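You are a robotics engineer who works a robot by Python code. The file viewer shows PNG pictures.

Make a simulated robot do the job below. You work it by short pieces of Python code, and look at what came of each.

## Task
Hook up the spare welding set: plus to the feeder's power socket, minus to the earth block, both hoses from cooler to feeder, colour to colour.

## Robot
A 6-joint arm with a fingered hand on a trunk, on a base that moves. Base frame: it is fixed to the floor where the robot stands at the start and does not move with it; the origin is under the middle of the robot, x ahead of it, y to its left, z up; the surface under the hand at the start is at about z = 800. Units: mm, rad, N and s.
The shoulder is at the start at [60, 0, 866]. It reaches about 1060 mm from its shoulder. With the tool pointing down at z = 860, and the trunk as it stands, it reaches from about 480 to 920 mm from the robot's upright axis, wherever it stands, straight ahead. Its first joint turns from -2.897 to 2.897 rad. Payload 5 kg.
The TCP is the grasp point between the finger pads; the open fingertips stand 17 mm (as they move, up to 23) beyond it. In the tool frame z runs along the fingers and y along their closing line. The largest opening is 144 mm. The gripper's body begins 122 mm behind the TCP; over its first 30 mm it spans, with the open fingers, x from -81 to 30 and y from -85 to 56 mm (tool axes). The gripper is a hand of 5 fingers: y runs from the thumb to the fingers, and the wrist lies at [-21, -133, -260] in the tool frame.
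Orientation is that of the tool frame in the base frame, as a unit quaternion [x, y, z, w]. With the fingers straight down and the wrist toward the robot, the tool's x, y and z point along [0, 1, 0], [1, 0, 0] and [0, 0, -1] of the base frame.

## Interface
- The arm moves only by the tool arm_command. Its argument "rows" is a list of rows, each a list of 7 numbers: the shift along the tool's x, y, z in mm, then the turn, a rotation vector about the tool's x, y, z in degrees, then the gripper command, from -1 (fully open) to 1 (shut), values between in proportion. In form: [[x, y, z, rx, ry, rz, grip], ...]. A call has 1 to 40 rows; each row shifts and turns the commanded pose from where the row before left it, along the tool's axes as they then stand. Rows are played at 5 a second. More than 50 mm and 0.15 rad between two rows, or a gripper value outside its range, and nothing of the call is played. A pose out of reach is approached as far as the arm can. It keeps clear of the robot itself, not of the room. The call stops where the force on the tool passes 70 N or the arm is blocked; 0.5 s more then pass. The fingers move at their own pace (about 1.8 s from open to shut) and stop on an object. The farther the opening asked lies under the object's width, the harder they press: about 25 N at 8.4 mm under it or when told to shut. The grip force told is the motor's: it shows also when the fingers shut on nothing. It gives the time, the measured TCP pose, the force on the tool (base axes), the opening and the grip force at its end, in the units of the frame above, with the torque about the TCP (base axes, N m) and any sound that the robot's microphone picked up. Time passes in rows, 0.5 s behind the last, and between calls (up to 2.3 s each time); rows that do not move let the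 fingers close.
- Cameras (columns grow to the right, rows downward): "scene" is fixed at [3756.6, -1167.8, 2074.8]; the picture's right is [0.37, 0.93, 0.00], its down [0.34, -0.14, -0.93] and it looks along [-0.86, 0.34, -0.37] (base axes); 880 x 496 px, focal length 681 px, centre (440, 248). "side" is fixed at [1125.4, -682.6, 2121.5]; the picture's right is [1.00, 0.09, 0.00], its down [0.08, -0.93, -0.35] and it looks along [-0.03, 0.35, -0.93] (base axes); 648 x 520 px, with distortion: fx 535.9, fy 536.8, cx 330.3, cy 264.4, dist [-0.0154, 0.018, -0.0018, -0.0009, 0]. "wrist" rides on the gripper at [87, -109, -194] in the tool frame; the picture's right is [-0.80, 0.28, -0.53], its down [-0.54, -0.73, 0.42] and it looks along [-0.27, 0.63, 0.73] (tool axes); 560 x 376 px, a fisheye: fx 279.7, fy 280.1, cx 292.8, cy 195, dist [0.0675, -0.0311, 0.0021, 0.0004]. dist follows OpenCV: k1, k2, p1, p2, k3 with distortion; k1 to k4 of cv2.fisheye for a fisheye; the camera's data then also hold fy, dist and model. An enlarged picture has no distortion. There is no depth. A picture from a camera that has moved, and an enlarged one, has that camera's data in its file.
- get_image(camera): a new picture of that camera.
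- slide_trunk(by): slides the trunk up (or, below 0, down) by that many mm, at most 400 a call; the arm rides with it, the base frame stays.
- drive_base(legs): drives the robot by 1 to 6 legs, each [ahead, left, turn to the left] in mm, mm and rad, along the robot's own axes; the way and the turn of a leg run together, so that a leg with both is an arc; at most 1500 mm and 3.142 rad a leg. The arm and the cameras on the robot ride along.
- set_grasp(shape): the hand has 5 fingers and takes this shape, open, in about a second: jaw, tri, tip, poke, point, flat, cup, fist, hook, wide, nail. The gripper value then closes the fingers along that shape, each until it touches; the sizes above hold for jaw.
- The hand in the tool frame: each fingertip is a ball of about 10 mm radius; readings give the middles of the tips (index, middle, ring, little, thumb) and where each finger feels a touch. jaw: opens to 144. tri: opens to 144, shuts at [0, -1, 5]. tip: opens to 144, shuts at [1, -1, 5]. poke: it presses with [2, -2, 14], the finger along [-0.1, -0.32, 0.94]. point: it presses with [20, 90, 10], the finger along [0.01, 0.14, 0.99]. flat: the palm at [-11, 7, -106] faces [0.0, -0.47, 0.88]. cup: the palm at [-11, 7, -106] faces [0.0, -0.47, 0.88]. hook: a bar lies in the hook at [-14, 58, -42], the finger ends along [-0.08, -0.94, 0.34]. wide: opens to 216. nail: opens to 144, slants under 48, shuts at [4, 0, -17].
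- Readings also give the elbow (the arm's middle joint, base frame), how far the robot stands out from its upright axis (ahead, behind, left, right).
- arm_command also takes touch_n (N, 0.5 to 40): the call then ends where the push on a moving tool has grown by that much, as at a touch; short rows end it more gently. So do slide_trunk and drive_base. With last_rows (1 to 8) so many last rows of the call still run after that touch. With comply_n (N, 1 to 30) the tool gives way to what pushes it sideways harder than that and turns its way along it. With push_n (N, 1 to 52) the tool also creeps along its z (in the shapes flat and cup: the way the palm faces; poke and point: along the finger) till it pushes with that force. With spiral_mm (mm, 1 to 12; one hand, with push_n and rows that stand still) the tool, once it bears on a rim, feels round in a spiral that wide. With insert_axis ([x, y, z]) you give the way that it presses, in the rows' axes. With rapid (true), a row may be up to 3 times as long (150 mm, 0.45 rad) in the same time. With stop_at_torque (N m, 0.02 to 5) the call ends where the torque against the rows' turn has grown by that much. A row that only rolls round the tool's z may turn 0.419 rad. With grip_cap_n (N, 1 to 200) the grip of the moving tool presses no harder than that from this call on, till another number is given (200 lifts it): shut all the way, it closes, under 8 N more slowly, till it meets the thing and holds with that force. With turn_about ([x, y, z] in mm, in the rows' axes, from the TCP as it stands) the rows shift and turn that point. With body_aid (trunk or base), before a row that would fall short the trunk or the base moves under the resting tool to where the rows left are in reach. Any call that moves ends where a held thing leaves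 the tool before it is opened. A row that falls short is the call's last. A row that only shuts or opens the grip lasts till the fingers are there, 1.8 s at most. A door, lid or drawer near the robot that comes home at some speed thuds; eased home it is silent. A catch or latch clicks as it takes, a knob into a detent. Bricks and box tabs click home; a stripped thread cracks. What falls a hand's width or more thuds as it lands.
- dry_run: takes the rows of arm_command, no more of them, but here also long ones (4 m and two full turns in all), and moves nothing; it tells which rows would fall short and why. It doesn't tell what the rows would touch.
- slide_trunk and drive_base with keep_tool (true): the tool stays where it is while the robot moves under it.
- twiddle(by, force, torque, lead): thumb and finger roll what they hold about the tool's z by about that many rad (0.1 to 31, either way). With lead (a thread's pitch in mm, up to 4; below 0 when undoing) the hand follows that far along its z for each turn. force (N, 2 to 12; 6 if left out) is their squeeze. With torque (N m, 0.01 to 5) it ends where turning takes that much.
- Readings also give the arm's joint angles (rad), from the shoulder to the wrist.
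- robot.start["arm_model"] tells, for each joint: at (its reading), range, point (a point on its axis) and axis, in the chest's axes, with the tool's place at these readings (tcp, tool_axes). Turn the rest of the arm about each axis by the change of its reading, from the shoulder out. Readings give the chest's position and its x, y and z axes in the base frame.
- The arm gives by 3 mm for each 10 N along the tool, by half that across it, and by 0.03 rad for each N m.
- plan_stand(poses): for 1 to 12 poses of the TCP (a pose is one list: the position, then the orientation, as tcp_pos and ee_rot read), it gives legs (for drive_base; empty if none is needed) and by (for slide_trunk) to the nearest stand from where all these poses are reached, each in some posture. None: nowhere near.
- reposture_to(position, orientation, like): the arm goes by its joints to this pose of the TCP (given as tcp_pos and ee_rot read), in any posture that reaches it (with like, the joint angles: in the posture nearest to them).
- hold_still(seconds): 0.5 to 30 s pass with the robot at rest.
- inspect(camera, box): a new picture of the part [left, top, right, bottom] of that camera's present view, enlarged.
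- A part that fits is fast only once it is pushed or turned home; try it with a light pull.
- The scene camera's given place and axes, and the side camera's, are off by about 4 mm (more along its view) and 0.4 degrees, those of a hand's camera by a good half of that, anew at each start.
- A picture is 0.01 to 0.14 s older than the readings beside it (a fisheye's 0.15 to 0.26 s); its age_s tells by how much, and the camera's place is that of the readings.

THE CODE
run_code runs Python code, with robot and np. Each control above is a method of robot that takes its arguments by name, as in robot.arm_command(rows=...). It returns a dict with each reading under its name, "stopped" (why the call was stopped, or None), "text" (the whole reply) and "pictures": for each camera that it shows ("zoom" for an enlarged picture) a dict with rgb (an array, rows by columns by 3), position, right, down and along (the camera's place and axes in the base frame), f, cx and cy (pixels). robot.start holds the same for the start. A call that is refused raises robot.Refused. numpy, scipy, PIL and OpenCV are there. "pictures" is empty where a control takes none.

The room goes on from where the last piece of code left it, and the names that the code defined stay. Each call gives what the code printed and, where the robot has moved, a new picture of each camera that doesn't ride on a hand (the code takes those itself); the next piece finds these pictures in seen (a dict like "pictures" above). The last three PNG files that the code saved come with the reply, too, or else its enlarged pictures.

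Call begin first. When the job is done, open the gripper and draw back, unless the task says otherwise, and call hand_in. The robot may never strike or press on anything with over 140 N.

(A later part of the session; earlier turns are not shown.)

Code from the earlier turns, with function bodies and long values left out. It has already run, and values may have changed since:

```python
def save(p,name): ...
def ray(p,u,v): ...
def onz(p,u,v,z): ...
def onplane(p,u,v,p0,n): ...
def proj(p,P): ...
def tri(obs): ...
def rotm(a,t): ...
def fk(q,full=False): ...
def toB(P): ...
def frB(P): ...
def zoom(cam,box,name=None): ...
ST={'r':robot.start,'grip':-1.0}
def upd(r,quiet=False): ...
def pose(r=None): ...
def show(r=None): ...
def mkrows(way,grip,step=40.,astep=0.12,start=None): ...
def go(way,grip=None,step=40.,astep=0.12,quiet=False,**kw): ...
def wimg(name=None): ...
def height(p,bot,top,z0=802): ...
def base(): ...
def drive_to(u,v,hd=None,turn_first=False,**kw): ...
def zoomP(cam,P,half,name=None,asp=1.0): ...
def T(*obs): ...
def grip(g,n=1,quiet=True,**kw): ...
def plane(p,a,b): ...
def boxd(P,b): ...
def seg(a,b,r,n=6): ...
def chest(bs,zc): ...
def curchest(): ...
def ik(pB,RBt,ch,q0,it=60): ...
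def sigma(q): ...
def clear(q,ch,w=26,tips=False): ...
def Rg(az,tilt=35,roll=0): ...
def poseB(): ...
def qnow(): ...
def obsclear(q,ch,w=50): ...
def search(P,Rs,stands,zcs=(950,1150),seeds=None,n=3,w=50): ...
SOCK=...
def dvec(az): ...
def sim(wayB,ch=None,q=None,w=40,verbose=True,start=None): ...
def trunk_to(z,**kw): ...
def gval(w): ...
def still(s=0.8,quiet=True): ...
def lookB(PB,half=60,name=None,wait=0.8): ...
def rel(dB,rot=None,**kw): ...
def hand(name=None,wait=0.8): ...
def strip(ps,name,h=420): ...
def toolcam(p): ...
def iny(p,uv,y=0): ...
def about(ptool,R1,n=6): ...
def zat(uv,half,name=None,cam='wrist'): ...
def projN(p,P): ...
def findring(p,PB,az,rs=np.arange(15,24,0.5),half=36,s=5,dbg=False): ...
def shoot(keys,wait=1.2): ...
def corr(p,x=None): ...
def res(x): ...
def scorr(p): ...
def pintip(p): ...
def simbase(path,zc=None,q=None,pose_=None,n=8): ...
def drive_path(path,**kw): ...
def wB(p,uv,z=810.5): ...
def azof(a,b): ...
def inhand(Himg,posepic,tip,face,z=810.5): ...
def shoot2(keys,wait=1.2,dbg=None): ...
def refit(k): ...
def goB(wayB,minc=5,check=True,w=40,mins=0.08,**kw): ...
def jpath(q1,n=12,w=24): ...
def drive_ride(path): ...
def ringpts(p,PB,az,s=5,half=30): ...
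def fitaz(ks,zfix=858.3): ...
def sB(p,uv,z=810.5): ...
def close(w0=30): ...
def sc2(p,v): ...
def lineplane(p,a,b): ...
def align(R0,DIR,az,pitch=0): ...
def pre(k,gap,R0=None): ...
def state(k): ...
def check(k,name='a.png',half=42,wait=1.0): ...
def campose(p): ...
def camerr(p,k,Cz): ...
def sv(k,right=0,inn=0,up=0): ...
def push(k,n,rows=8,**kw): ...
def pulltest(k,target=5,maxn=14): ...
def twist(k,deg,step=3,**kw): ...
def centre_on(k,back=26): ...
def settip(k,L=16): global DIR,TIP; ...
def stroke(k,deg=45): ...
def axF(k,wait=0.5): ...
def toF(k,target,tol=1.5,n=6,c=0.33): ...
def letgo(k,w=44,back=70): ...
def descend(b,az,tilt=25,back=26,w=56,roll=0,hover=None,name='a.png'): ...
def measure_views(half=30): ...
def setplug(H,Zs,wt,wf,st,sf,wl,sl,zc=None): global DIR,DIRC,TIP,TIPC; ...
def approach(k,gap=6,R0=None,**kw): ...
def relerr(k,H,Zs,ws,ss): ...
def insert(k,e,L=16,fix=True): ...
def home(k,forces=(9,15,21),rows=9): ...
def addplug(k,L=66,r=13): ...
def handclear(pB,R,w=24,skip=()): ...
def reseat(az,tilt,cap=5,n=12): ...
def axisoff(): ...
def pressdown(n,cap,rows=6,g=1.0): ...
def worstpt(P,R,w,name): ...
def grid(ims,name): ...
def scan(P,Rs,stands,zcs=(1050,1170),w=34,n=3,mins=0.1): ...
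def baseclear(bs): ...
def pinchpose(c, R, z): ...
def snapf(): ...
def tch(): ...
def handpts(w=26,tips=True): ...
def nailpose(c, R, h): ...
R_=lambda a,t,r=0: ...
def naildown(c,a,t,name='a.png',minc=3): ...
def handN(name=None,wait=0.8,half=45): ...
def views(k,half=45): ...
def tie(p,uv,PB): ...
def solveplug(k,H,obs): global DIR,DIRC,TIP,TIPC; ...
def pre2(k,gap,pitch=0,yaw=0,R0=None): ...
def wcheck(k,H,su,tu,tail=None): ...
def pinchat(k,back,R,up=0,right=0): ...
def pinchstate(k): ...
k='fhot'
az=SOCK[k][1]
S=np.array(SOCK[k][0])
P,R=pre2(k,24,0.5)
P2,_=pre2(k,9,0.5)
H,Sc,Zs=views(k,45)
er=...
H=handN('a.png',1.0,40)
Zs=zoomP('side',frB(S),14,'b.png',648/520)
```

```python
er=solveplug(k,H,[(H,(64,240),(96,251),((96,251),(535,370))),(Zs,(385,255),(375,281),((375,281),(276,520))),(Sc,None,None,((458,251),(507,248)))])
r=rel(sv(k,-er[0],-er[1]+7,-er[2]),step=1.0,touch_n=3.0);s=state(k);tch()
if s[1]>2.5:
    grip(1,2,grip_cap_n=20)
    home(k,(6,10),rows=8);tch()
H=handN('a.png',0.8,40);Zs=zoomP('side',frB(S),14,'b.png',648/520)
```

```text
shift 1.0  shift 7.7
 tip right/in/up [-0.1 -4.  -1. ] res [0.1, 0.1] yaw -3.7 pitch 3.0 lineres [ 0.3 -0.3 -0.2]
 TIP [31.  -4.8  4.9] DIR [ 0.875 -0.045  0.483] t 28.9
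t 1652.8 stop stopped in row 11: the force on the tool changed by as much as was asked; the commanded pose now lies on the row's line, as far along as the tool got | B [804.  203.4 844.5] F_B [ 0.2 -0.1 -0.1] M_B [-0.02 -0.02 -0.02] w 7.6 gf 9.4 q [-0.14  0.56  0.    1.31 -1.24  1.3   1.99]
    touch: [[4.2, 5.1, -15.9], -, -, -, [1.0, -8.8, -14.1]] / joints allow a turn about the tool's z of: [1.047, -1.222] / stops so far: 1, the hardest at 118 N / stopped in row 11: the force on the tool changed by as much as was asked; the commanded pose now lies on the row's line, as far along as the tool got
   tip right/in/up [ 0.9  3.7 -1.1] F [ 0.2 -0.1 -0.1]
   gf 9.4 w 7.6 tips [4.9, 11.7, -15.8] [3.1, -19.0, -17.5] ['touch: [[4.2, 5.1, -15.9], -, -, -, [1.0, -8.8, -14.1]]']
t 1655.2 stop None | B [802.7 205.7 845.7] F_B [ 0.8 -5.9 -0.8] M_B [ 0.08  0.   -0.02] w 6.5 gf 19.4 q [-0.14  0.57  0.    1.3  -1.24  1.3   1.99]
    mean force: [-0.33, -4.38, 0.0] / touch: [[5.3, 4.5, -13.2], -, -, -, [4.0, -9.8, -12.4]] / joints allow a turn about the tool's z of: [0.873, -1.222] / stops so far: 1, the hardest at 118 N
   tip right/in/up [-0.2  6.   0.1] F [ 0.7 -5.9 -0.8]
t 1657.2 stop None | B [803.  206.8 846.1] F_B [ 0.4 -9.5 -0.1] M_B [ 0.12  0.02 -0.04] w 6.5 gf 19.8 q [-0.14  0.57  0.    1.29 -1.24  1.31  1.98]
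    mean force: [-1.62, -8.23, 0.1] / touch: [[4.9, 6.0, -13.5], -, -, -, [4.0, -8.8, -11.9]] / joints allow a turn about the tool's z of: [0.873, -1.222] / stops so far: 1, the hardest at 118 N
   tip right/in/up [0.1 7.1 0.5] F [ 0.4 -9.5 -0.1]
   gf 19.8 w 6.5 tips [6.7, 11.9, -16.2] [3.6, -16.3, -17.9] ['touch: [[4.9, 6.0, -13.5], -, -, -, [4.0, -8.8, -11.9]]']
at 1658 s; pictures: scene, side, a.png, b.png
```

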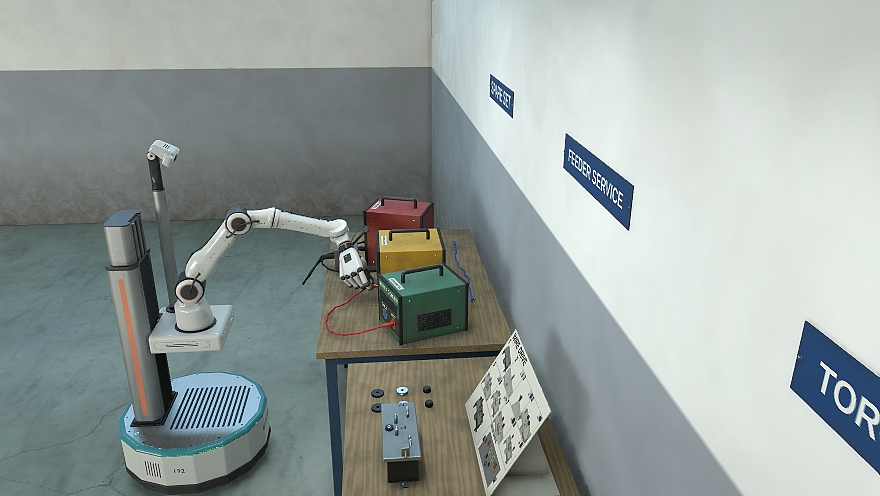

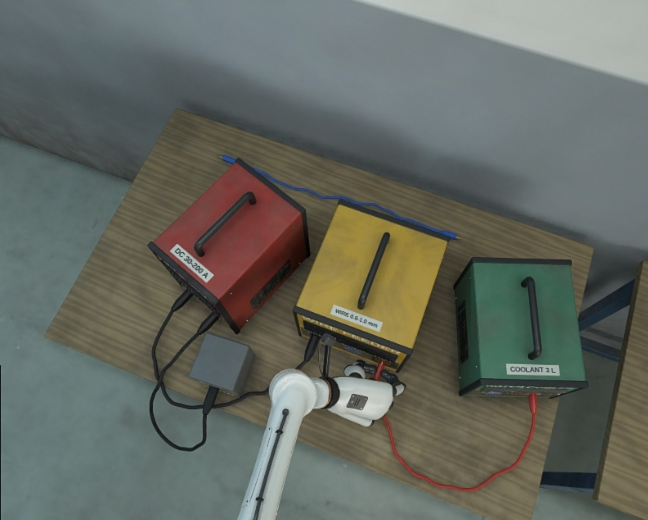

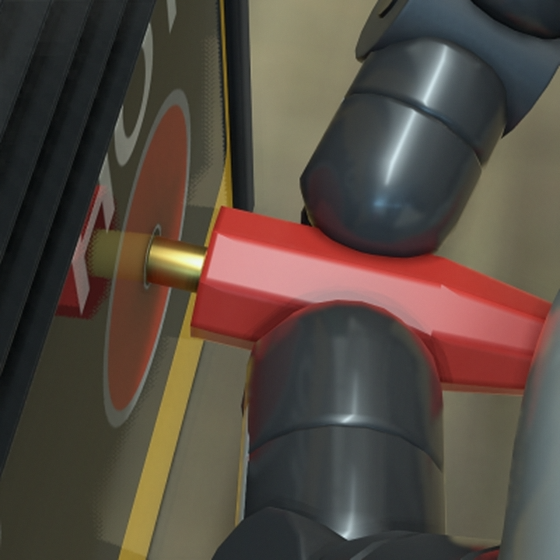

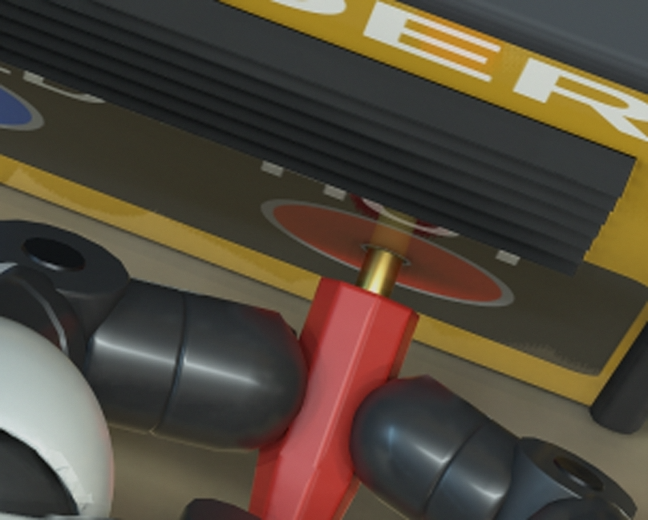

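```python
def regrasp(k,tilt,back=38):
    az=SOCK[k][1]
    toF(k,0,tol=1.0);s0=state(k);toF(k,2.2,tol=0.9,n=3);F=axF(k);s1=state(k)
    if F<1.2: print('does not hold',F);return False
    toF(k,-4,tol=1.5,n=3);toF(k,0,tol=1.0,n=3)
    grip(1,2,grip_cap_n=3);grip(gval(26),3,grip_cap_n=200)
    R1=Rg(az,tilt,0);o=pinchstate(k)
    goB([(pinchat(k,back,R1,min(o[2],4)),R1),(pinchat(k,back,R1,0),R1)],w=26,step=2,astep=0.03,touch_n=3,quiet=True);pinchstate(k)
    print('stopped',ST['r']['stopped']);return True
home(k,(13,),rows=6)
ok=regrasp(k,32)
H=handN('a.png',0.6,45);Zs=zoomP('side',frB(S-dvec(az)*15),16,'b.png',648/520)
```

```text
t 1659.4 stop None | B [802.9 207.1 846.2] F_B [  0.8 -12.8   0.3] M_B [0.13 0.01 0.02] w 6.5 gf 19.2 q [-0.14  0.58  0.    1.28 -1.24  1.31  1.98]
    mean force: [-3.21, -11.63, -0.28] / touch: [[6.2, 5.7, -12.4], -, -, -, [5.0, -8.7, -12.0]] / joints allow a turn about the tool's z of: [0.873, -1.222] / stops so far: 1, the hardest at 118 N
   tip right/in/up [0.1 7.3 0.6] F [  0.7 -12.8   0.3]
  toF 0 [(-13.0, 7.3), (-1.6, 6.1), (-1.0, 6.0)]
   tip right/in/up [-1.6  6.   0.4] F [-1.5 -0.8  2.1]
  toF 2.2 [(-0.6, 6.0), (2.7, 5.4)]
   tip right/in/up [-0.4  5.4  0.3] F [-0.9  3.1  1.9]
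  toF -4 [(3.4, 5.5), (-0.4, 5.9), (-4.3, 6.4)]
  toF 0 [(-4.4, 6.6), (-0.4, 6.4)]
   pinch right/in/up [  1.1 -28.    4. ]
   pinch right/in/up [ -0.1 -38.3  -0. ]
stopped None
at 1673 s; pictures: scene, side, a.png, b.png
```

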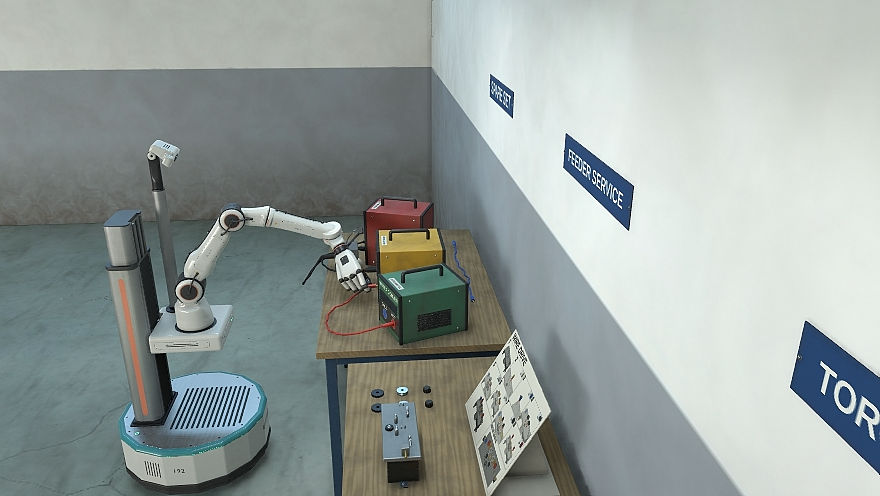

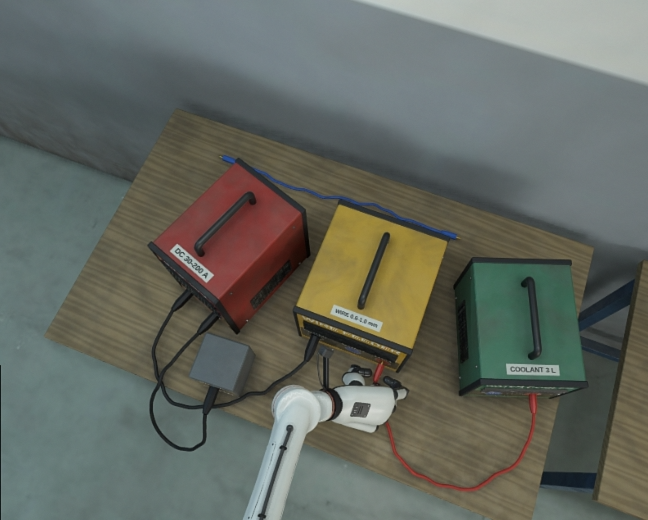

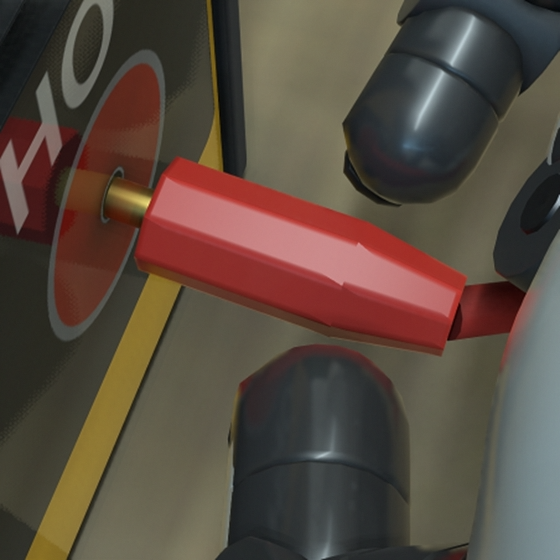

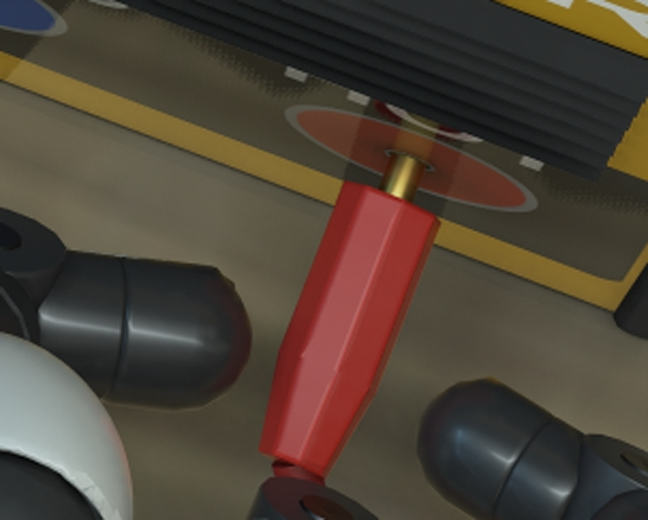

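```python
grip(1,6,grip_cap_n=4);tch()
grip(1,2,grip_cap_n=12);grip(1,3,grip_cap_n=200);tch()
settip(k,6.5);state(k)
ok=home(k,(12,17,20,23),rows=7);tch();print(ok)
H=handN('a.png',0.6,45);Zs=zoomP('side',frB(S-dvec(az)*15),16,'b.png',648/520)
```

```text
gf 4.3 w 10.1 tips [3.3, 13.8, -16.2] [2.6, -19.3, -17.7] ['touch: [[3.4, 6.2, -14.1], -, -, -, [4.0, -9.2, -17.5]]']
   gf 25.0 w 7.5 tips [8.2, 13.0, -14.3] [3.8, -16.1, -18.0] ['touch: [[7.7, 7.1, -14.2], -, -, -, [5.8, -8.4, -17.9]]']
   tip right/in/up [-0.   6.5  0. ] F [ 3.2 -3.6  0.6]
t 1678.3 stop None | B [803.3 198.3 840.5] F_B [  2.8 -10.6   0.1] M_B [ 0.14  0.13 -0.19] w 8.7 gf 25.2 q [-0.12  0.5   0.    1.42 -1.2   1.14  2.  ]
    mean force: [0.83, -9.38, 0.17] / touch: [[10.7, 5.7, -15.4], -, -, -, [6.6, -8.3, -19.3]] / joints allow a turn about the tool's z of: [1.222, -1.047] / stops so far: 1, the hardest at 118 N
   tip right/in/up [-0.8  9.6  0.3] F [  2.8 -10.6   0.1]
t 1680.2 stop None | B [801.  204.  842.2] F_B [  0.3 -10.6   2.2] M_B [ 0.16 -0.04  0.03] w 9.2 gf 24.9 q [-0.12  0.51  0.    1.4  -1.2   1.14  1.99]
    mean force: [-3.14, -10.16, 1.53] / touch: [[4.7, 7.3, -16.1], -, -, -, [4.6, -7.8, -19.5]] / joints allow a turn about the tool's z of: [1.047, -1.047] / heard: snap / stops so far: 1, the hardest at 118 N
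   tip right/in/up [-3.5 15.4  2.1] F [  0.3 -10.6   2.2]
   gf 24.9 w 9.2 tips [4.2, 12.6, -15.8] [3.9, -16.5, -18.8] ['touch: [[4.7, 7.3, -16.1], -, -, -, [4.6, -7.8, -19.5]]']
True
at 1681 s; pictures: scene, side, a.png, b.png
```

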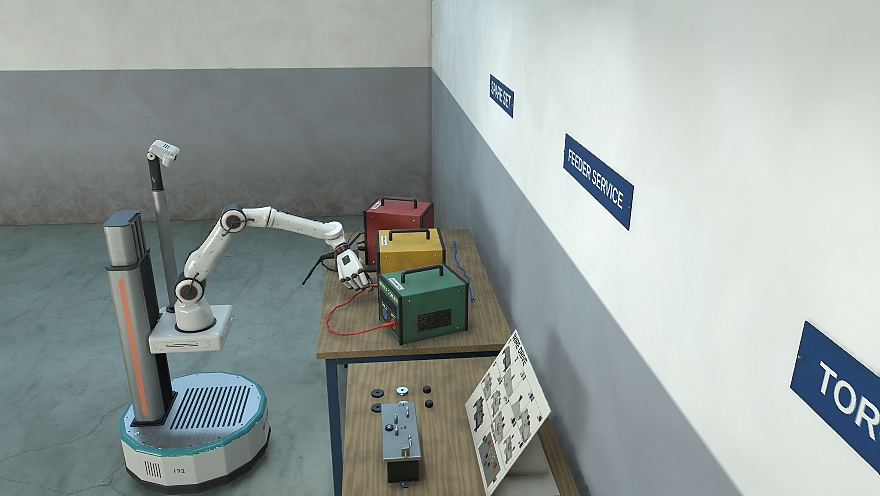

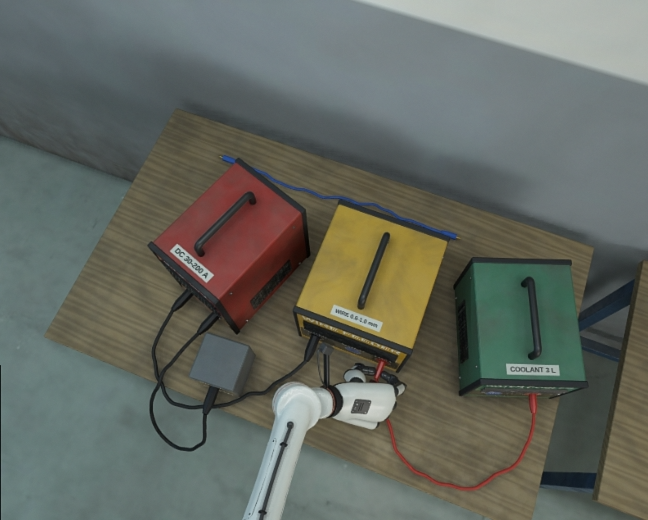

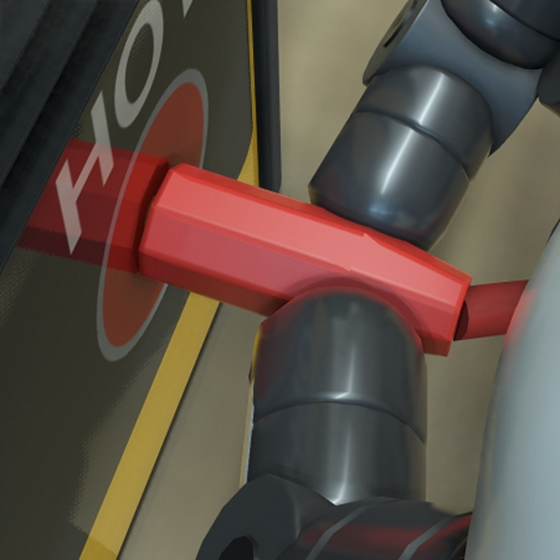

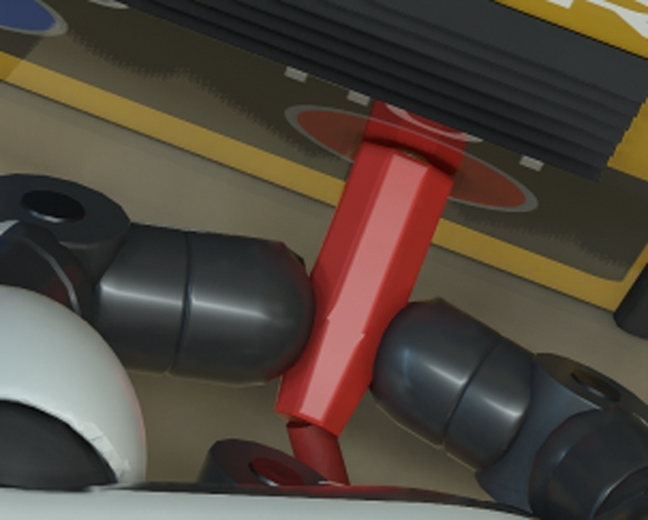

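```python
def finish(k):
    S=np.array(SOCK[k][0])
    toF(k,-14);toF(k,5);tch();toF(k,-6);toF(k,-0.5);state(k)
    grip(1,2,grip_cap_n=3);grip(gval(30),3,grip_cap_n=200);tch()
    pb,Rb=poseB()
    goB([(pb+sv(k,0,-8,22),Rb)],w=30,step=4,touch_n=4,quiet=True)
    goB([(pb+sv(k,0,-60,90),Rb)],w=30,step=15,quiet=True)
    addplug(k,L=45,r=9)
    return lookB(S,50,'a.png')
p=finish(k)
Zs=zoom('side',[260,330,600,520],'c.png')
```

```text
toF -14 [(-10.2, 15.7), (-13.4, 16.8)]
  toF 5 [(-13.3, 16.8), (-6.9, 15.1), (5.1, 13.6)]
   gf 24.6 w 7.7 tips [6.1, 13.4, -16.8] [5.2, -16.5, -17.8] ['touch: [[7.4, 6.2, -15.4], -, -, -, [6.1, -7.4, -18.5]]']
  toF -6 [(5.3, 13.5), (-4.9, 15.5)]
  toF -0.5 [(-5.4, 15.5), (-3.7, 15.4), (-0.0, 14.9)]
   tip right/in/up [-4.2 14.9  2.2] F [-0.9  0.3  0.5]
   gf 0.0 w 31.0 tips [3.0, 27.0, -16.0] [2.8, -26.9, -17.0] []
at 1697 s; pictures: scene, side, a.png, c.png
```

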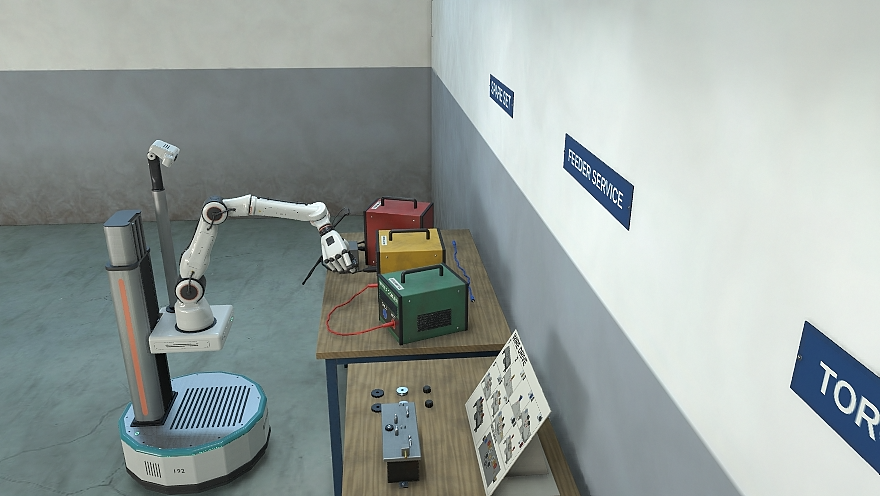

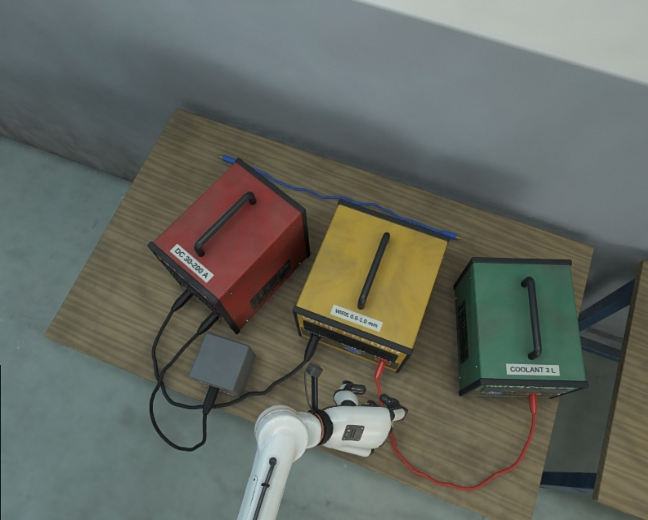

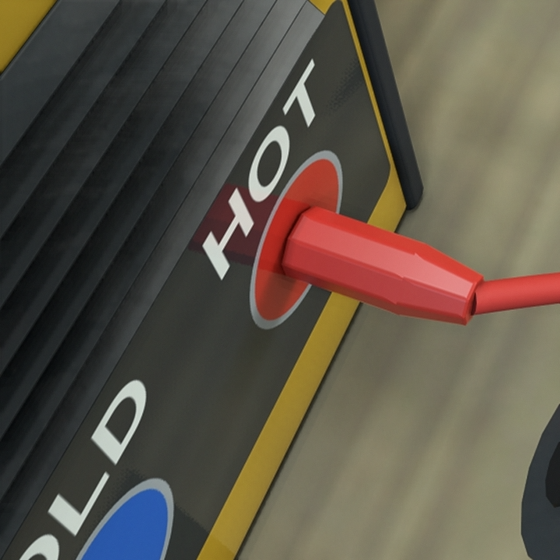

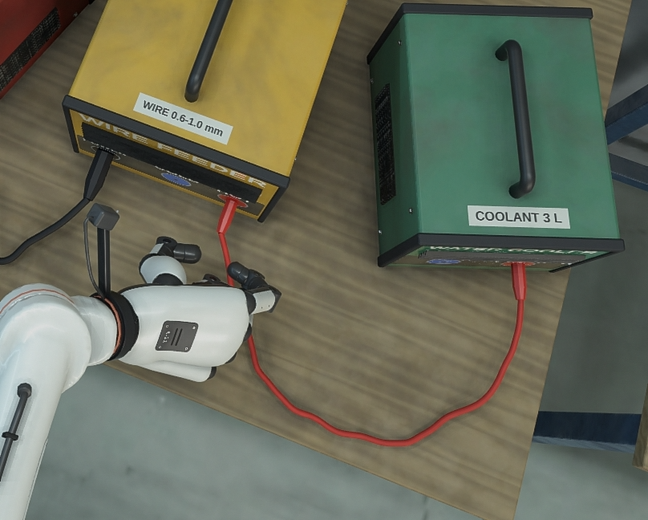

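```python
cb=np.array([212,620,807.])
stands=[(-370,v,h) for v,h in ((-100,50),(0,45),(100,35),(200,25),(300,15))]+[(-250,-250,60),(-100,-360,70)]
for t in (0,6):
    R=Rg(183,t,0.5)
    scan(nailpose(cb,R,12),{t:R},stands,zcs=(900,1000,1100,1170),n=40,w=30,mins=0.16)
```

```text
0 16 [(40, 'red'), (50, 'wall'), (136, 'redH')]
      ([(12, 'bench'), (32, 'red')], (-370, 0, 45), 900, [0.12, 0.97, 0.0, 0.72, 0.2, 1.31, -1.5], 0.17)
      ([(12, 'bench'), (32, 'red')], (-370, 0, 45), 1000, [0.12, 1.04, 0.0, 0.85, 0.33, 1.12, -1.56], 0.2)
      ([(12, 'bench'), (32, 'red')], (-370, 0, 45), 1100, [0.12, 1.17, 0.0, 0.86, 0.44, 0.99, -1.63], 0.2)
      ([(12, 'bench'), (32, 'red')], (-370, 0, 45), 1170, [0.12, 1.3, 0.0, 0.79, 0.5, 0.93, -1.67], 0.18)
      ([(12, 'bench'), (32, 'red')], (-370, 100, 35), 900, [0.05, 0.73, 0.0, 1.15, 0.32, 1.21, -1.67], 0.27)
      ([(12, 'bench'), (32, 'red')], (-370, 100, 35), 1000, [0.05, 0.83, 0.0, 1.23, 0.46, 1.04, -1.76], 0.28)
      ([(12, 'bench'), (32, 'red')], (-370, 100, 35), 1100, [0.05, 0.97, 0.0, 1.23, 0.59, 0.91, -1.86], 0.27)
      ([(12, 'bench'), (32, 'red')], (-370, 100, 35), 1170, [0.05, 1.1, 0.0, 1.19, 0.68, 0.84, -1.94], 0.25)
      ([(12, 'bench'), (32, 'red')], (-370, 200, 25), 900, [-0.01, 0.57, 0.0, 1.39, 0.37, 1.21, -1.84], 0.32)
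      ([(12, 'bench'), (32, 'red')], (-370, 200, 25), 1000, [-0.01, 0.69, 0.0, 1.47, 0.51, 1.04, -1.94], 0.32)
      ([(12, 'bench'), (32, 'red')], (-370, 200, 25), 1100, [-0.01, 0.85, 0.0, 1.47, 0.66, 0.91, -2.07], 0.29)
      ([(12, 'bench'), (32, 'red')], (-370, 200, 25), 1170, [-0.01, 0.98, 0.0, 1.43, 0.76, 0.84, -2.16], 0.27)
      ([(12, 'bench'), (32, 'red')], (-370, 300, 15), 900, [-0.04, 0.47, 0.0, 1.55, 0.37, 1.26, -2.01], 0.36)
      ([(12, 'bench'), (32, 'red')], (-370, 300, 15), 1000, [-0.04, 0.6, 0.0, 1.62, 0.51, 1.08, -2.11], 0.35)
      ([(12, 'bench'), (32, 'red')], (-370, 300, 15), 1100, [-0.04, 0.77, 0.0, 1.62, 0.67, 0.95, -2.24], 0.32)
      ([(12, 'bench'), (32, 'red')], (-370, 300, 15), 1170, [-0.04, 0.91, 0.0, 1.58, 0.77, 0.88, -2.34], 0.29)
6 12 [(17, 'red'), (50, 'wall'), (115, 'redH')]
      ([(12, 'bench'), (8, 'red')], (-370, 100, 35), 900, [0.07, 0.81, 0.0, 1.02, 0.28, 1.37, -1.65], 0.25)
      ([(12, 'bench'), (8, 'red')], (-370, 100, 35), 1000, [0.07, 0.9, 0.0, 1.11, 0.4, 1.19, -1.73], 0.27)
      ([(12, 'bench'), (8, 'red')], (-370, 100, 35), 1100, [0.07, 1.05, 0.0, 1.11, 0.51, 1.06, -1.81], 0.26)
      ([(12, 'bench'), (8, 'red')], (-370, 100, 35), 1170, [0.07, 1.17, 0.0, 1.06, 0.57, 1.0, -1.86], 0.24)
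      ([(12, 'bench'), (8, 'red')], (-370, 200, 25), 900, [0.01, 0.65, 0.0, 1.28, 0.31, 1.35, -1.82], 0.31)
      ([(12, 'bench'), (8, 'red')], (-370, 200, 25), 1000, [0.01, 0.76, 0.0, 1.36, 0.44, 1.18, -1.9], 0.32)
      ([(12, 'bench'), (8, 'red')], (-370, 200, 25), 1100, [0.01, 0.91, 0.0, 1.36, 0.56, 1.05, -2.0], 0.3)
      ([(12, 'bench'), (8, 'red')], (-370, 200, 25), 1170, [0.01, 1.04, 0.0, 1.31, 0.64, 0.98, -2.06], 0.29)
      ([(12, 'bench'), (8, 'red')], (-370, 300, 15), 900, [-0.03, 0.54, 0.0, 1.45, 0.31, 1.39, -1.98], 0.34)
      ([(12, 'bench'), (8, 'red')], (-370, 300, 15), 1000, [-0.03, 0.66, 0.0, 1.52, 0.43, 1.22, -2.06], 0.35)
      ([(12, 'bench'), (8, 'red')], (-370, 300, 15), 1100, [-0.03, 0.83, 0.0, 1.52, 0.56, 1.08, -2.16], 0.33)
      ([(12, 'bench'), (8, 'red')], (-370, 300, 15), 1170, [-0.03, 0.97, 0.0, 1.48, 0.64, 1.01, -2.23], 0.31)
at 1697 s; pictures: none, as the robot has not moved
```

```python
goB([([790,80,1060],Rg(110,20)),([760,20,1080],Rg(170,5))],w=30,step=30,astep=0.1)
trunk_to(1100)
path=[(150,-560,85),(-200,-330,60),(-370,-120,45),(-375,90,35)]
print([round(baseclear(b)) for b in path])
drive_ride(path)
pb,Rb=poseB();print(pb,azof(Rb[:,0],np.zeros(3)),qnow())
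```

```text
sim: err 0.000 smin 0.29 jump 0.16 [(88, 'yel'), (175, 'yel')] [ 0.09  0.02  0.    1.33 -0.36  1.34 -0.26]
t 1700.4 stop None | B [ 761.7   19.  1080.9] F_B [0.6 1.  0.4] M_B [0.   0.06 0.  ] w 31.0 gf 0.1 q [ 0.09  0.02  0.    1.34 -0.35  1.33 -0.26]
    joints allow a turn about the tool's z of: [1.396, -1.571] / stops so far: 1, the hardest at 118 N
t 1703.9 stop None | B [ 759.3   18.8 1321.7] F_B [ 1.1  0.5 -0.1] M_B [ 0.03 -0.    0.  ] w 31.0 gf 0.1 q [ 0.09  0.02  0.    1.34 -0.35  1.33 -0.26]
    stops so far: 1, the hardest at 118 N
   chest 1098.6
[263, 87, 85, 65]
t 1707.7 stop None | B [ 224.4   75.  1321.3] F_B [0.4 0.2 0.7] M_B [-0.01  0.04 -0.01] w 31.0 gf 0.1 q [ 0.09  0.02  0.    1.34 -0.35  1.33 -0.26]
    stops so far: 1, the hardest at 118 N
   base [ 148.3 -559.2   84.9]
t 1711.6 stop None | B [ 133.2  212.1 1320.8] F_B [-0.4 -0.1  0.2] M_B [-0.   -0.03  0.03] w 31.0 gf 0.0 q [ 0.09  0.02  0.    1.34 -0.35  1.33 -0.26]
    stops so far: 1, the hardest at 118 N
   base [-203.2 -331.8   60. ]
t 1714.3 stop None | B [  94.2  317.3 1320.9] F_B [-0.2 -0.6 -0.1] M_B [ 0.04  0.01 -0.02] w 31.0 gf 0.1 q [ 0.1   0.02  0.    1.34 -0.35  1.33 -0.26]
    stops so far: 1, the hardest at 118 N
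   base [-369.6 -118.    45.1]
t 1716.6 stop None | B [ 158.2  436.4 1320.8] F_B [ 0.2 -0.9  0. ] M_B [ 0.02 -0.01 -0.04] w 31.0 gf 0.0 q [ 0.1   0.02  0.    1.34 -0.34  1.33 -0.26]
    stops so far: 1, the hardest at 118 N
   base [-377.    89.2   34.8]
[ 158.238  436.445 1320.8  ] 114.76421069752647 [ 0.098  0.017  0.     1.339 -0.344  1.333 -0.265]
at 1717 s; pictures: scene, side
```

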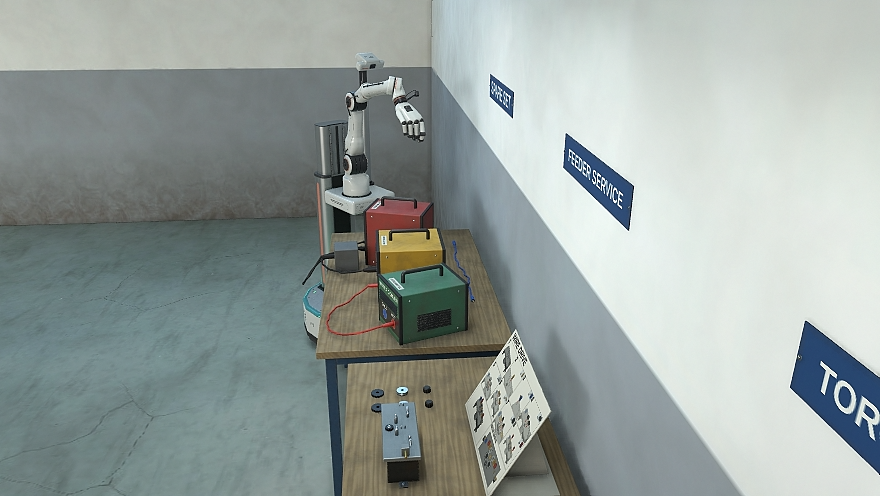

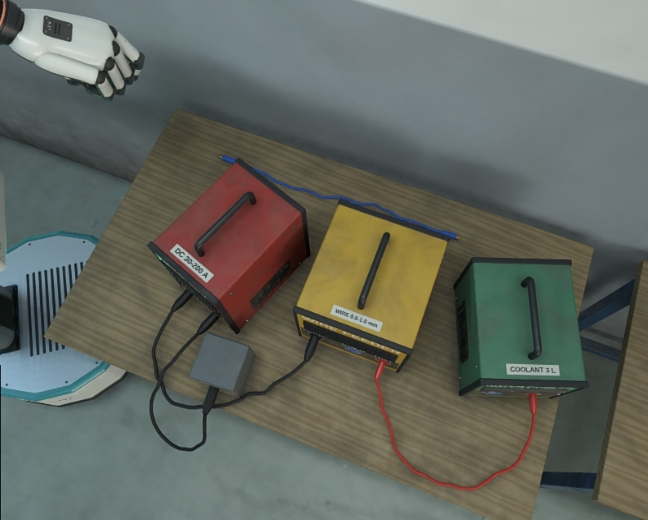

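```python
R1=Rg(183,1,0.5)
goB([([170,520,1200],Rg(150,3)),([190,590,1080],R1)],w=30,step=25,astep=0.1,minc=25)
goB([(nailpose(cb+[0,-18,0],R1,75),R1)],w=30,step=12,minc=20)
p=lookB(cb,55,'a.png')
```

```text
sim: err 0.000 smin 0.27 jump 0.12 [(81, 'wall'), (185, 'red')] [ 0.06  0.61  0.    1.13  0.23  1.37 -1.63]
t 1719.6 stop None | B [ 190.2  591.2 1080.7] F_B [-0.1 -0.4  0.3] M_B [ 0.01 -0.01  0.05] w 31.0 gf 0.0 q [ 0.06  0.6   0.    1.13  0.22  1.38 -1.64]
    joints allow a turn about the tool's z of: [2.618, -0.524] / stops so far: 1, the hardest at 118 N
sim: err 0.000 smin 0.28 jump 0.06 [(40, 'red'), (31, 'red')] [ 0.06  0.88  0.    1.22  0.49  1.02 -1.8 ]
t 1724.6 stop None | B [212.8 602.4 855.6] F_B [-0.8 -0.1  0.2] M_B [-0.01  0.01  0.  ] w 31.0 gf 0.0 q [ 0.06  0.88  0.    1.23  0.49  1.02 -1.8 ]
    joints allow a turn about the tool's z of: [0.698, -0.698] / stops so far: 1, the hardest at 118 N
at 1725 s; pictures: scene, side, a.png
```

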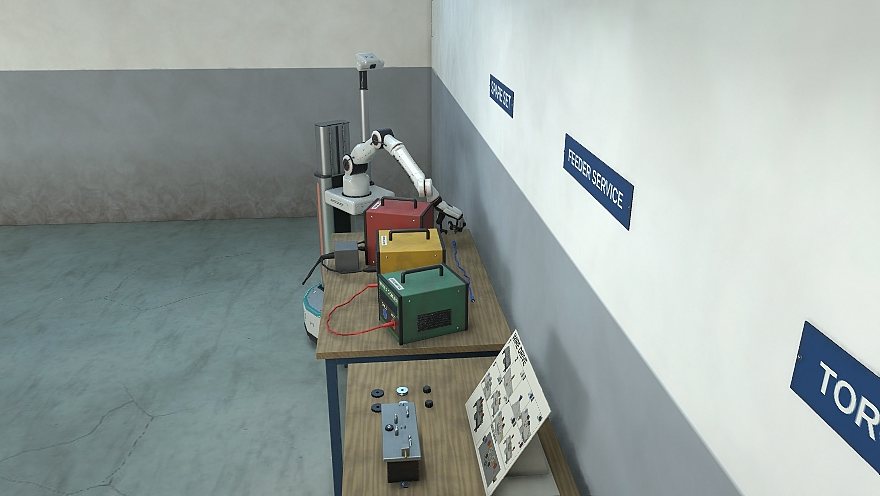

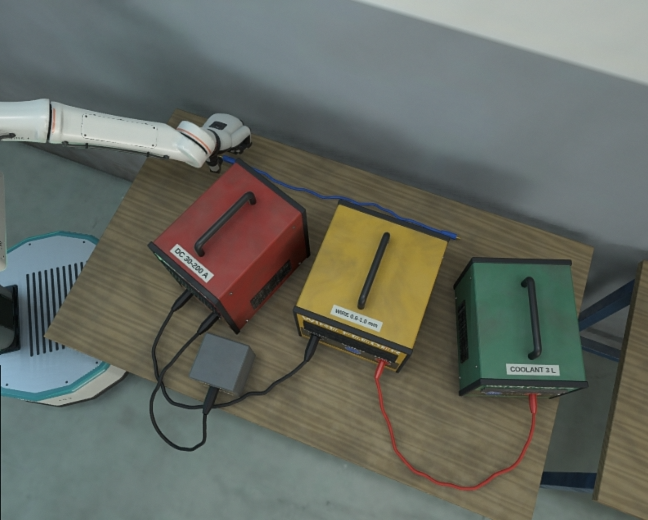

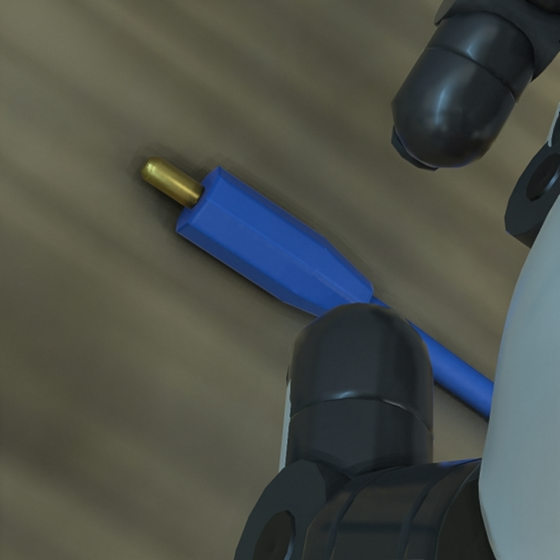

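```python
tp=wB(p,(145,166),807);fc=wB(p,(197,199),807);tl=wB(p,(362,307),807);print(tl,fc,tp,azof(tp,tl),np.linalg.norm(fc-tl),np.linalg.norm(tp-fc))
a=azof(tp,tl)%360;c=fc-dvec(a)*18
p=naildown(c,a,2)
```

```text
[234.013 618.977 807.   ] [191.03  618.758 807.   ] [178.192 618.496 807.   ] -179.5062240405935 42.98281649467248 12.841156960245197
sim: err 0.000 smin 0.26 jump 0.03 [(24, 'bench'), (31, 'red')] [ 0.04  0.97  0.    1.2   0.56  0.93 -1.77]
t 1728.9 stop None | B [212.9 620.8 805.7] F_B [-0.2 -0.1 -0.3] M_B [-0.02 -0.02  0.01] w 31.0 gf 0.1 q [ 0.04  0.97  0.    1.19  0.56  0.94 -1.77]
    joints allow a turn about the tool's z of: [0.524, -0.524] / stops so far: 1, the hardest at 118 N
t 1732.8 stop None | B [212.7 617.7 792.7] F_B [-0.9 -2.1  5.8] M_B [ 0.06 -0.    0.03] w 26.5 gf 0.0 q [ 0.04  1.    0.    1.19  0.57  0.92 -1.78]
    mean force: [-0.55, -0.14, 3.32] / touch: [[8.9, 16.5, -6.6], -, -, -, [-1.7, -16.0, -8.0]] / joints allow a turn about the tool's z of: [0.698, -0.524] / stops so far: 1, the hardest at 118 N
    tips [4.7, 22.0, -16.9] [3.3, -25.0, -18.3]
   gf 0.0 w 26.5 tips [4.7, 22.0, -16.9] [3.3, -25.0, -18.3] ['touch: [[8.9, 16.5, -6.6], -, -, -, [-1.7, -16.0, -8.0]]']
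ball height 11.30366341660374
at 1734 s; pictures: scene, side, a.png
```

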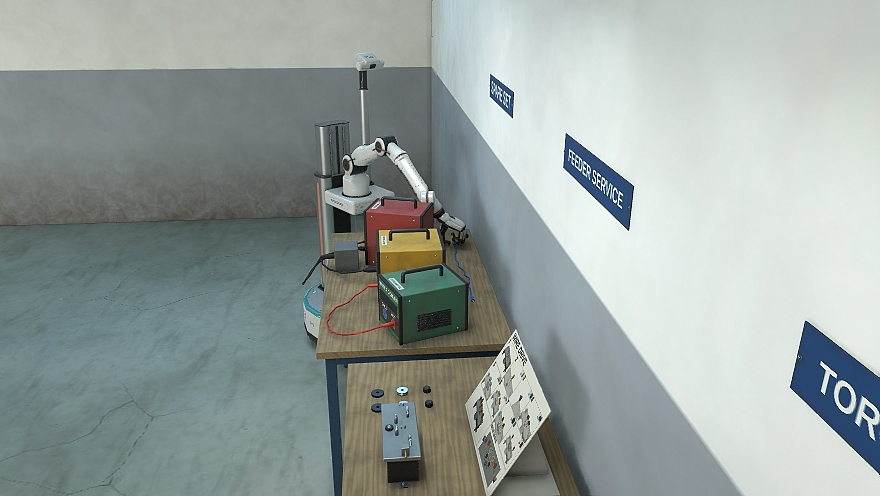

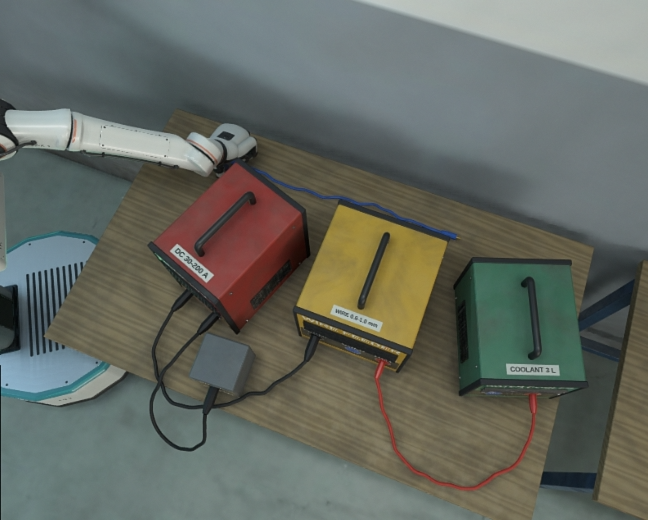

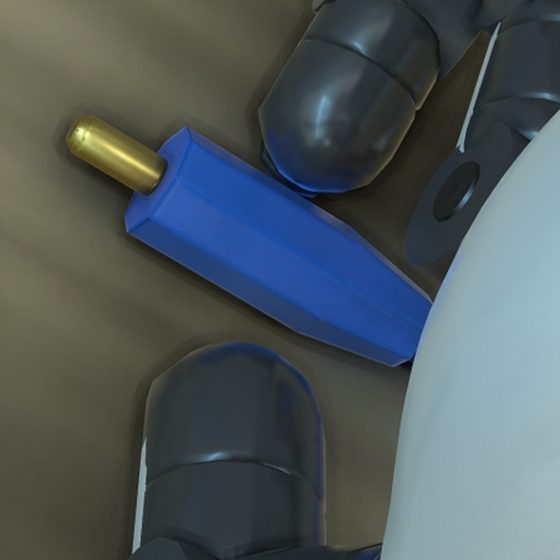

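```python
r=pressdown(3,5,7);r=pressdown(3,14,3);tch()
rel([0,0,16],step=4,quiet=True);tch()
goB([([170,612,900],Rg(178,4,0))],w=14,step=8,quiet=True,minc=15);tch()
H=handN('a.png',0.6,45)
way=[([130,605,1050],Rg(165,12,0)),([120,600,1180],Rg(150,18,-5))]
s=sim(way,w=14)
ch=chest(base(),1170);dz=1170-curchest()[0][2]
st=(np.array([120,600,1180+dz]),Rg(150,18,-5))
way2=[([110,590,1400],Rg(140,22,-15)),([105,580,1520],Rg(135,25,-22)),([110,400,1540],Rg(125,25,-10))]
s2=sim(way2,ch=ch,q=s['q'],start=st,w=14)
```

```text
t 1736.0 stop None | B [212.3 619.2 793.5] F_B [-1.4  0.9  2. ] M_B [-0.01  0.02  0.01] w 10.3 gf 4.9 q [ 0.04  1.    0.    1.19  0.58  0.92 -1.79]
    mean force: [-0.53, 0.12, 2.39] / touch: [[5.6, 6.2, -12.3], -, -, -, [3.6, -8.4, -16.7]] / joints allow a turn about the tool's z of: [0.698, -0.524] / stops so far: 1, the hardest at 118 N
    tips [5.3, 13.8, -16.2] [3.0, -17.6, -17.8]
t 1736.9 stop None | B [212.9 619.2 793.6] F_B [0.6 1.3 2.8] M_B [ 0.02  0.02 -0.06] w 9.1 gf 14.3 q [ 0.04  1.    0.    1.19  0.58  0.92 -1.78]
    mean force: [-0.09, 0.46, 2.94] / touch: [[5.0, 7.5, -15.8], -, -, -, [3.8, -8.6, -17.2]] / joints allow a turn about the tool's z of: [0.698, -0.524] / stops so far: 1, the hardest at 118 N
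    tips [4.7, 12.9, -16.3] [3.6, -17.1, -17.9]
   gf 14.3 w 9.1 tips [4.7, 12.9, -16.3] [3.6, -17.1, -17.9] ['touch: [[5.0, 7.5, -15.8], -, -, -, [3.8, -8.6, -17.2]]']
   gf 14.3 w 8.5 tips [4.7, 12.9, -16.3] [2.9, -17.4, -17.5] ['touch: [[5.3, 5.8, -15.9], -, -, -, [4.3, -9.0, -16.2]]']
   gf 14.0 w 8.5 tips [4.7, 12.9, -16.3] [2.9, -17.4, -17.5] ['touch: [[4.4, 6.1, -16.1], -, -, -, [4.0, -7.9, -16.1]]']
sim: err 0.000 smin 0.30 jump 0.07 [(67, 'wall'), (94, 'red')] [ 0.04  0.26  0.    1.46  0.4   1.12 -0.96]
sim: err 0.000 smin 0.29 jump 0.08 [(104, 'wall'), (250, 'wall')] [ 0.41 -0.03  0.    1.15  0.17  1.64 -0.7 ]
at 1742 s; pictures: scene, side, a.png
```

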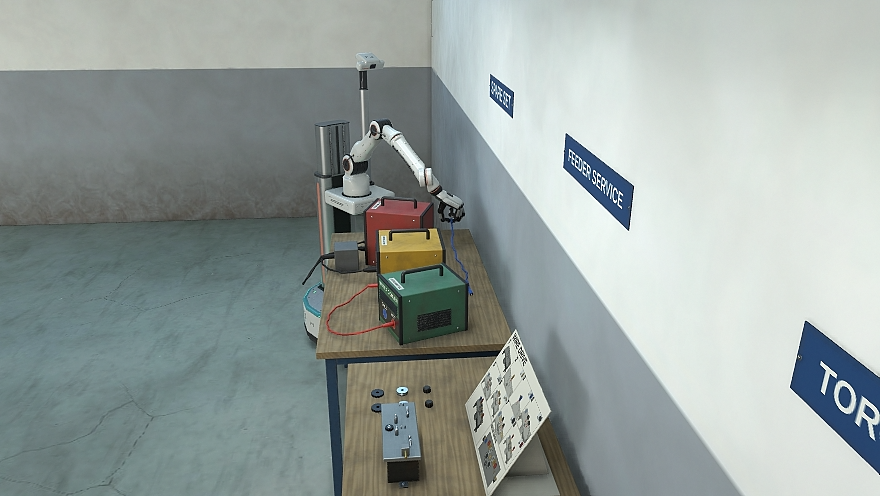

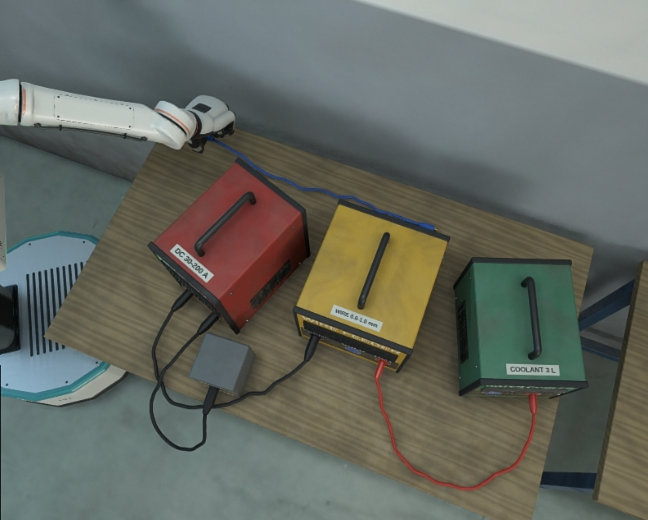

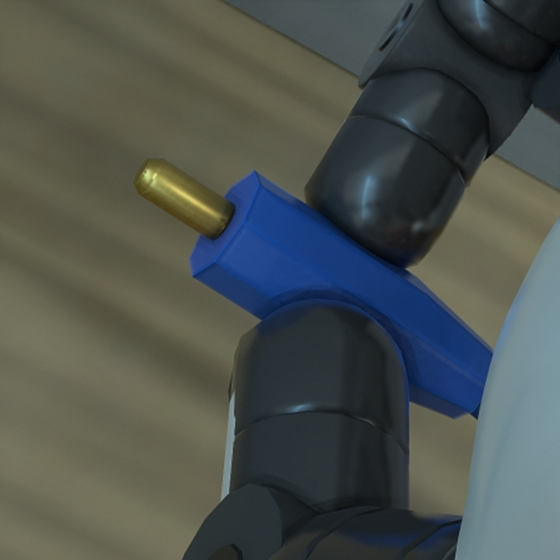

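```python
grip(1,1,grip_cap_n=12)
goB(way,w=14,step=14,astep=0.05,minc=25);tch()
trunk_to(1170);tch()
goB(way2[:1],w=14,step=10,astep=0.05,minc=25);tch()
goB([([105,585,1490],Rg(136,25,-18))],w=14,step=5,astep=0.05,minc=25);tch()
still(1)
goB([([105,580,1530],Rg(135,25,-20))],w=14,step=4,astep=0.05,minc=25);tch()
H=handN('a.png',2,45)
```

```text
sim: err 0.000 smin 0.30 jump 0.07 [(67, 'wall'), (94, 'red')] [ 0.04  0.26  0.    1.46  0.4   1.12 -0.96]
t 1747.2 stop None | B [ 121.   599.5 1179.8] F_B [ 0.1 -0.5 -0.1] M_B [ 0.04  0.02 -0.02] w 7.8 gf 12.2 q [ 0.04  0.26  0.    1.47  0.41  1.11 -0.97]
    touch: [[5.7, 6.0, -15.8], -, -, -, [3.9, -9.2, -15.7]] / joints allow a turn about the tool's z of: [1.92, -1.396] / stops so far: 1, the hardest at 118 N
   gf 12.2 w 7.8 tips [5.0, 13.4, -16.2] [4.3, -16.7, -17.8] ['touch: [[5.7, 6.0, -15.8], -, -, -, [3.9, -9.2, -15.7]]']
t 1748.8 stop None | B [ 120.5  599.3 1247.9] F_B [ 0.1  0.  -0.6] M_B [-0.01  0.02 -0.04] w 7.8 gf 12.2 q [ 0.04  0.26  0.    1.46  0.41  1.11 -0.98]
    touch: [[4.8, 6.6, -15.4], -, -, -, [3.6, -8.3, -15.6]] / stops so far: 1, the hardest at 118 N
   chest 1168.3
   gf 12.2 w 7.8 tips [5.0, 13.4, -16.2] [4.3, -16.7, -17.8] ['touch: [[4.8, 6.6, -15.4], -, -, -, [3.6, -8.3, -15.6]]']
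sim: err 0.000 smin 0.32 jump 0.04 [(105, 'wall'), (251, 'wall')] [ 0.07  0.08  0.    1.41  0.42  1.1  -0.76]
t 1752.8 stop None | B [ 111.5  590.8 1399.7] F_B [ 0.5  1.2 -0.8] M_B [-0.01 -0.   -0.02] w 7.4 gf 12.5 q [ 0.06  0.08  0.    1.4   0.41  1.1  -0.75]
    touch: [[4.7, 5.8, -15.4], -, -, -, [5.5, -8.9, -14.7]] / joints allow a turn about the tool's z of: [1.571, -1.396] / stops so far: 1, the hardest at 118 N
   gf 12.5 w 7.4 tips [5.0, 13.4, -16.2] [4.1, -16.7, -17.0] ['touch: [[4.7, 5.8, -15.4], -, -, -, [5.5, -8.9, -14.7]]']
sim: err 0.000 smin 0.29 jump 0.05 [(132, 'wall'), (286, 'wall')] [ 0.08  0.07  0.    1.23  0.35  1.2  -0.62]
t 1757.3 stop None | B [ 103.8  584.1 1490.6] F_B [ 0.2  0.8 -0.6] M_B [ 0.04  0.06 -0.02] w 7.4 gf 12.4 q [ 0.08  0.07  0.    1.24  0.35  1.2  -0.62]
    touch: [[4.8, 6.4, -15.1], -, -, -, [4.0, -8.8, -15.5]] / joints allow a turn about the tool's z of: [1.222, -1.222] / stops so far: 1, the hardest at 118 N
   gf 12.4 w 7.4 tips [5.0, 13.4, -16.2] [4.2, -17.1, -18.6] ['touch: [[4.8, 6.4, -15.1], -, -, -, [4.0, -8.8, -15.5]]']
sim: err 0.000 smin 0.27 jump 0.05 [(147, 'wall'), (303, 'wall')] [ 0.08  0.08  0.    1.13  0.31  1.24 -0.59]
t 1761.9 stop None | B [ 104.2  580.9 1530.5] F_B [ 0.3  0.1 -0.8] M_B [ 0.02  0.03 -0.02] w 7.3 gf 11.8 q [ 0.08  0.08  0.    1.13  0.31  1.24 -0.58]
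    touch: [[3.9, 6.0, -13.4], -, -, -, [5.6, -9.3, -15.7]] / joints allow a turn about the tool's z of: [1.222, -1.047] / stops so far: 1, the hardest at 118 N
   gf 11.8 w 7.3 tips [5.0, 13.4, -16.2] [4.2, -17.1, -18.6] ['touch: [[3.9, 6.0, -13.4], -, -, -, [5.6, -9.3, -15.7]]']
at 1765 s; pictures: scene, side, a.png
```

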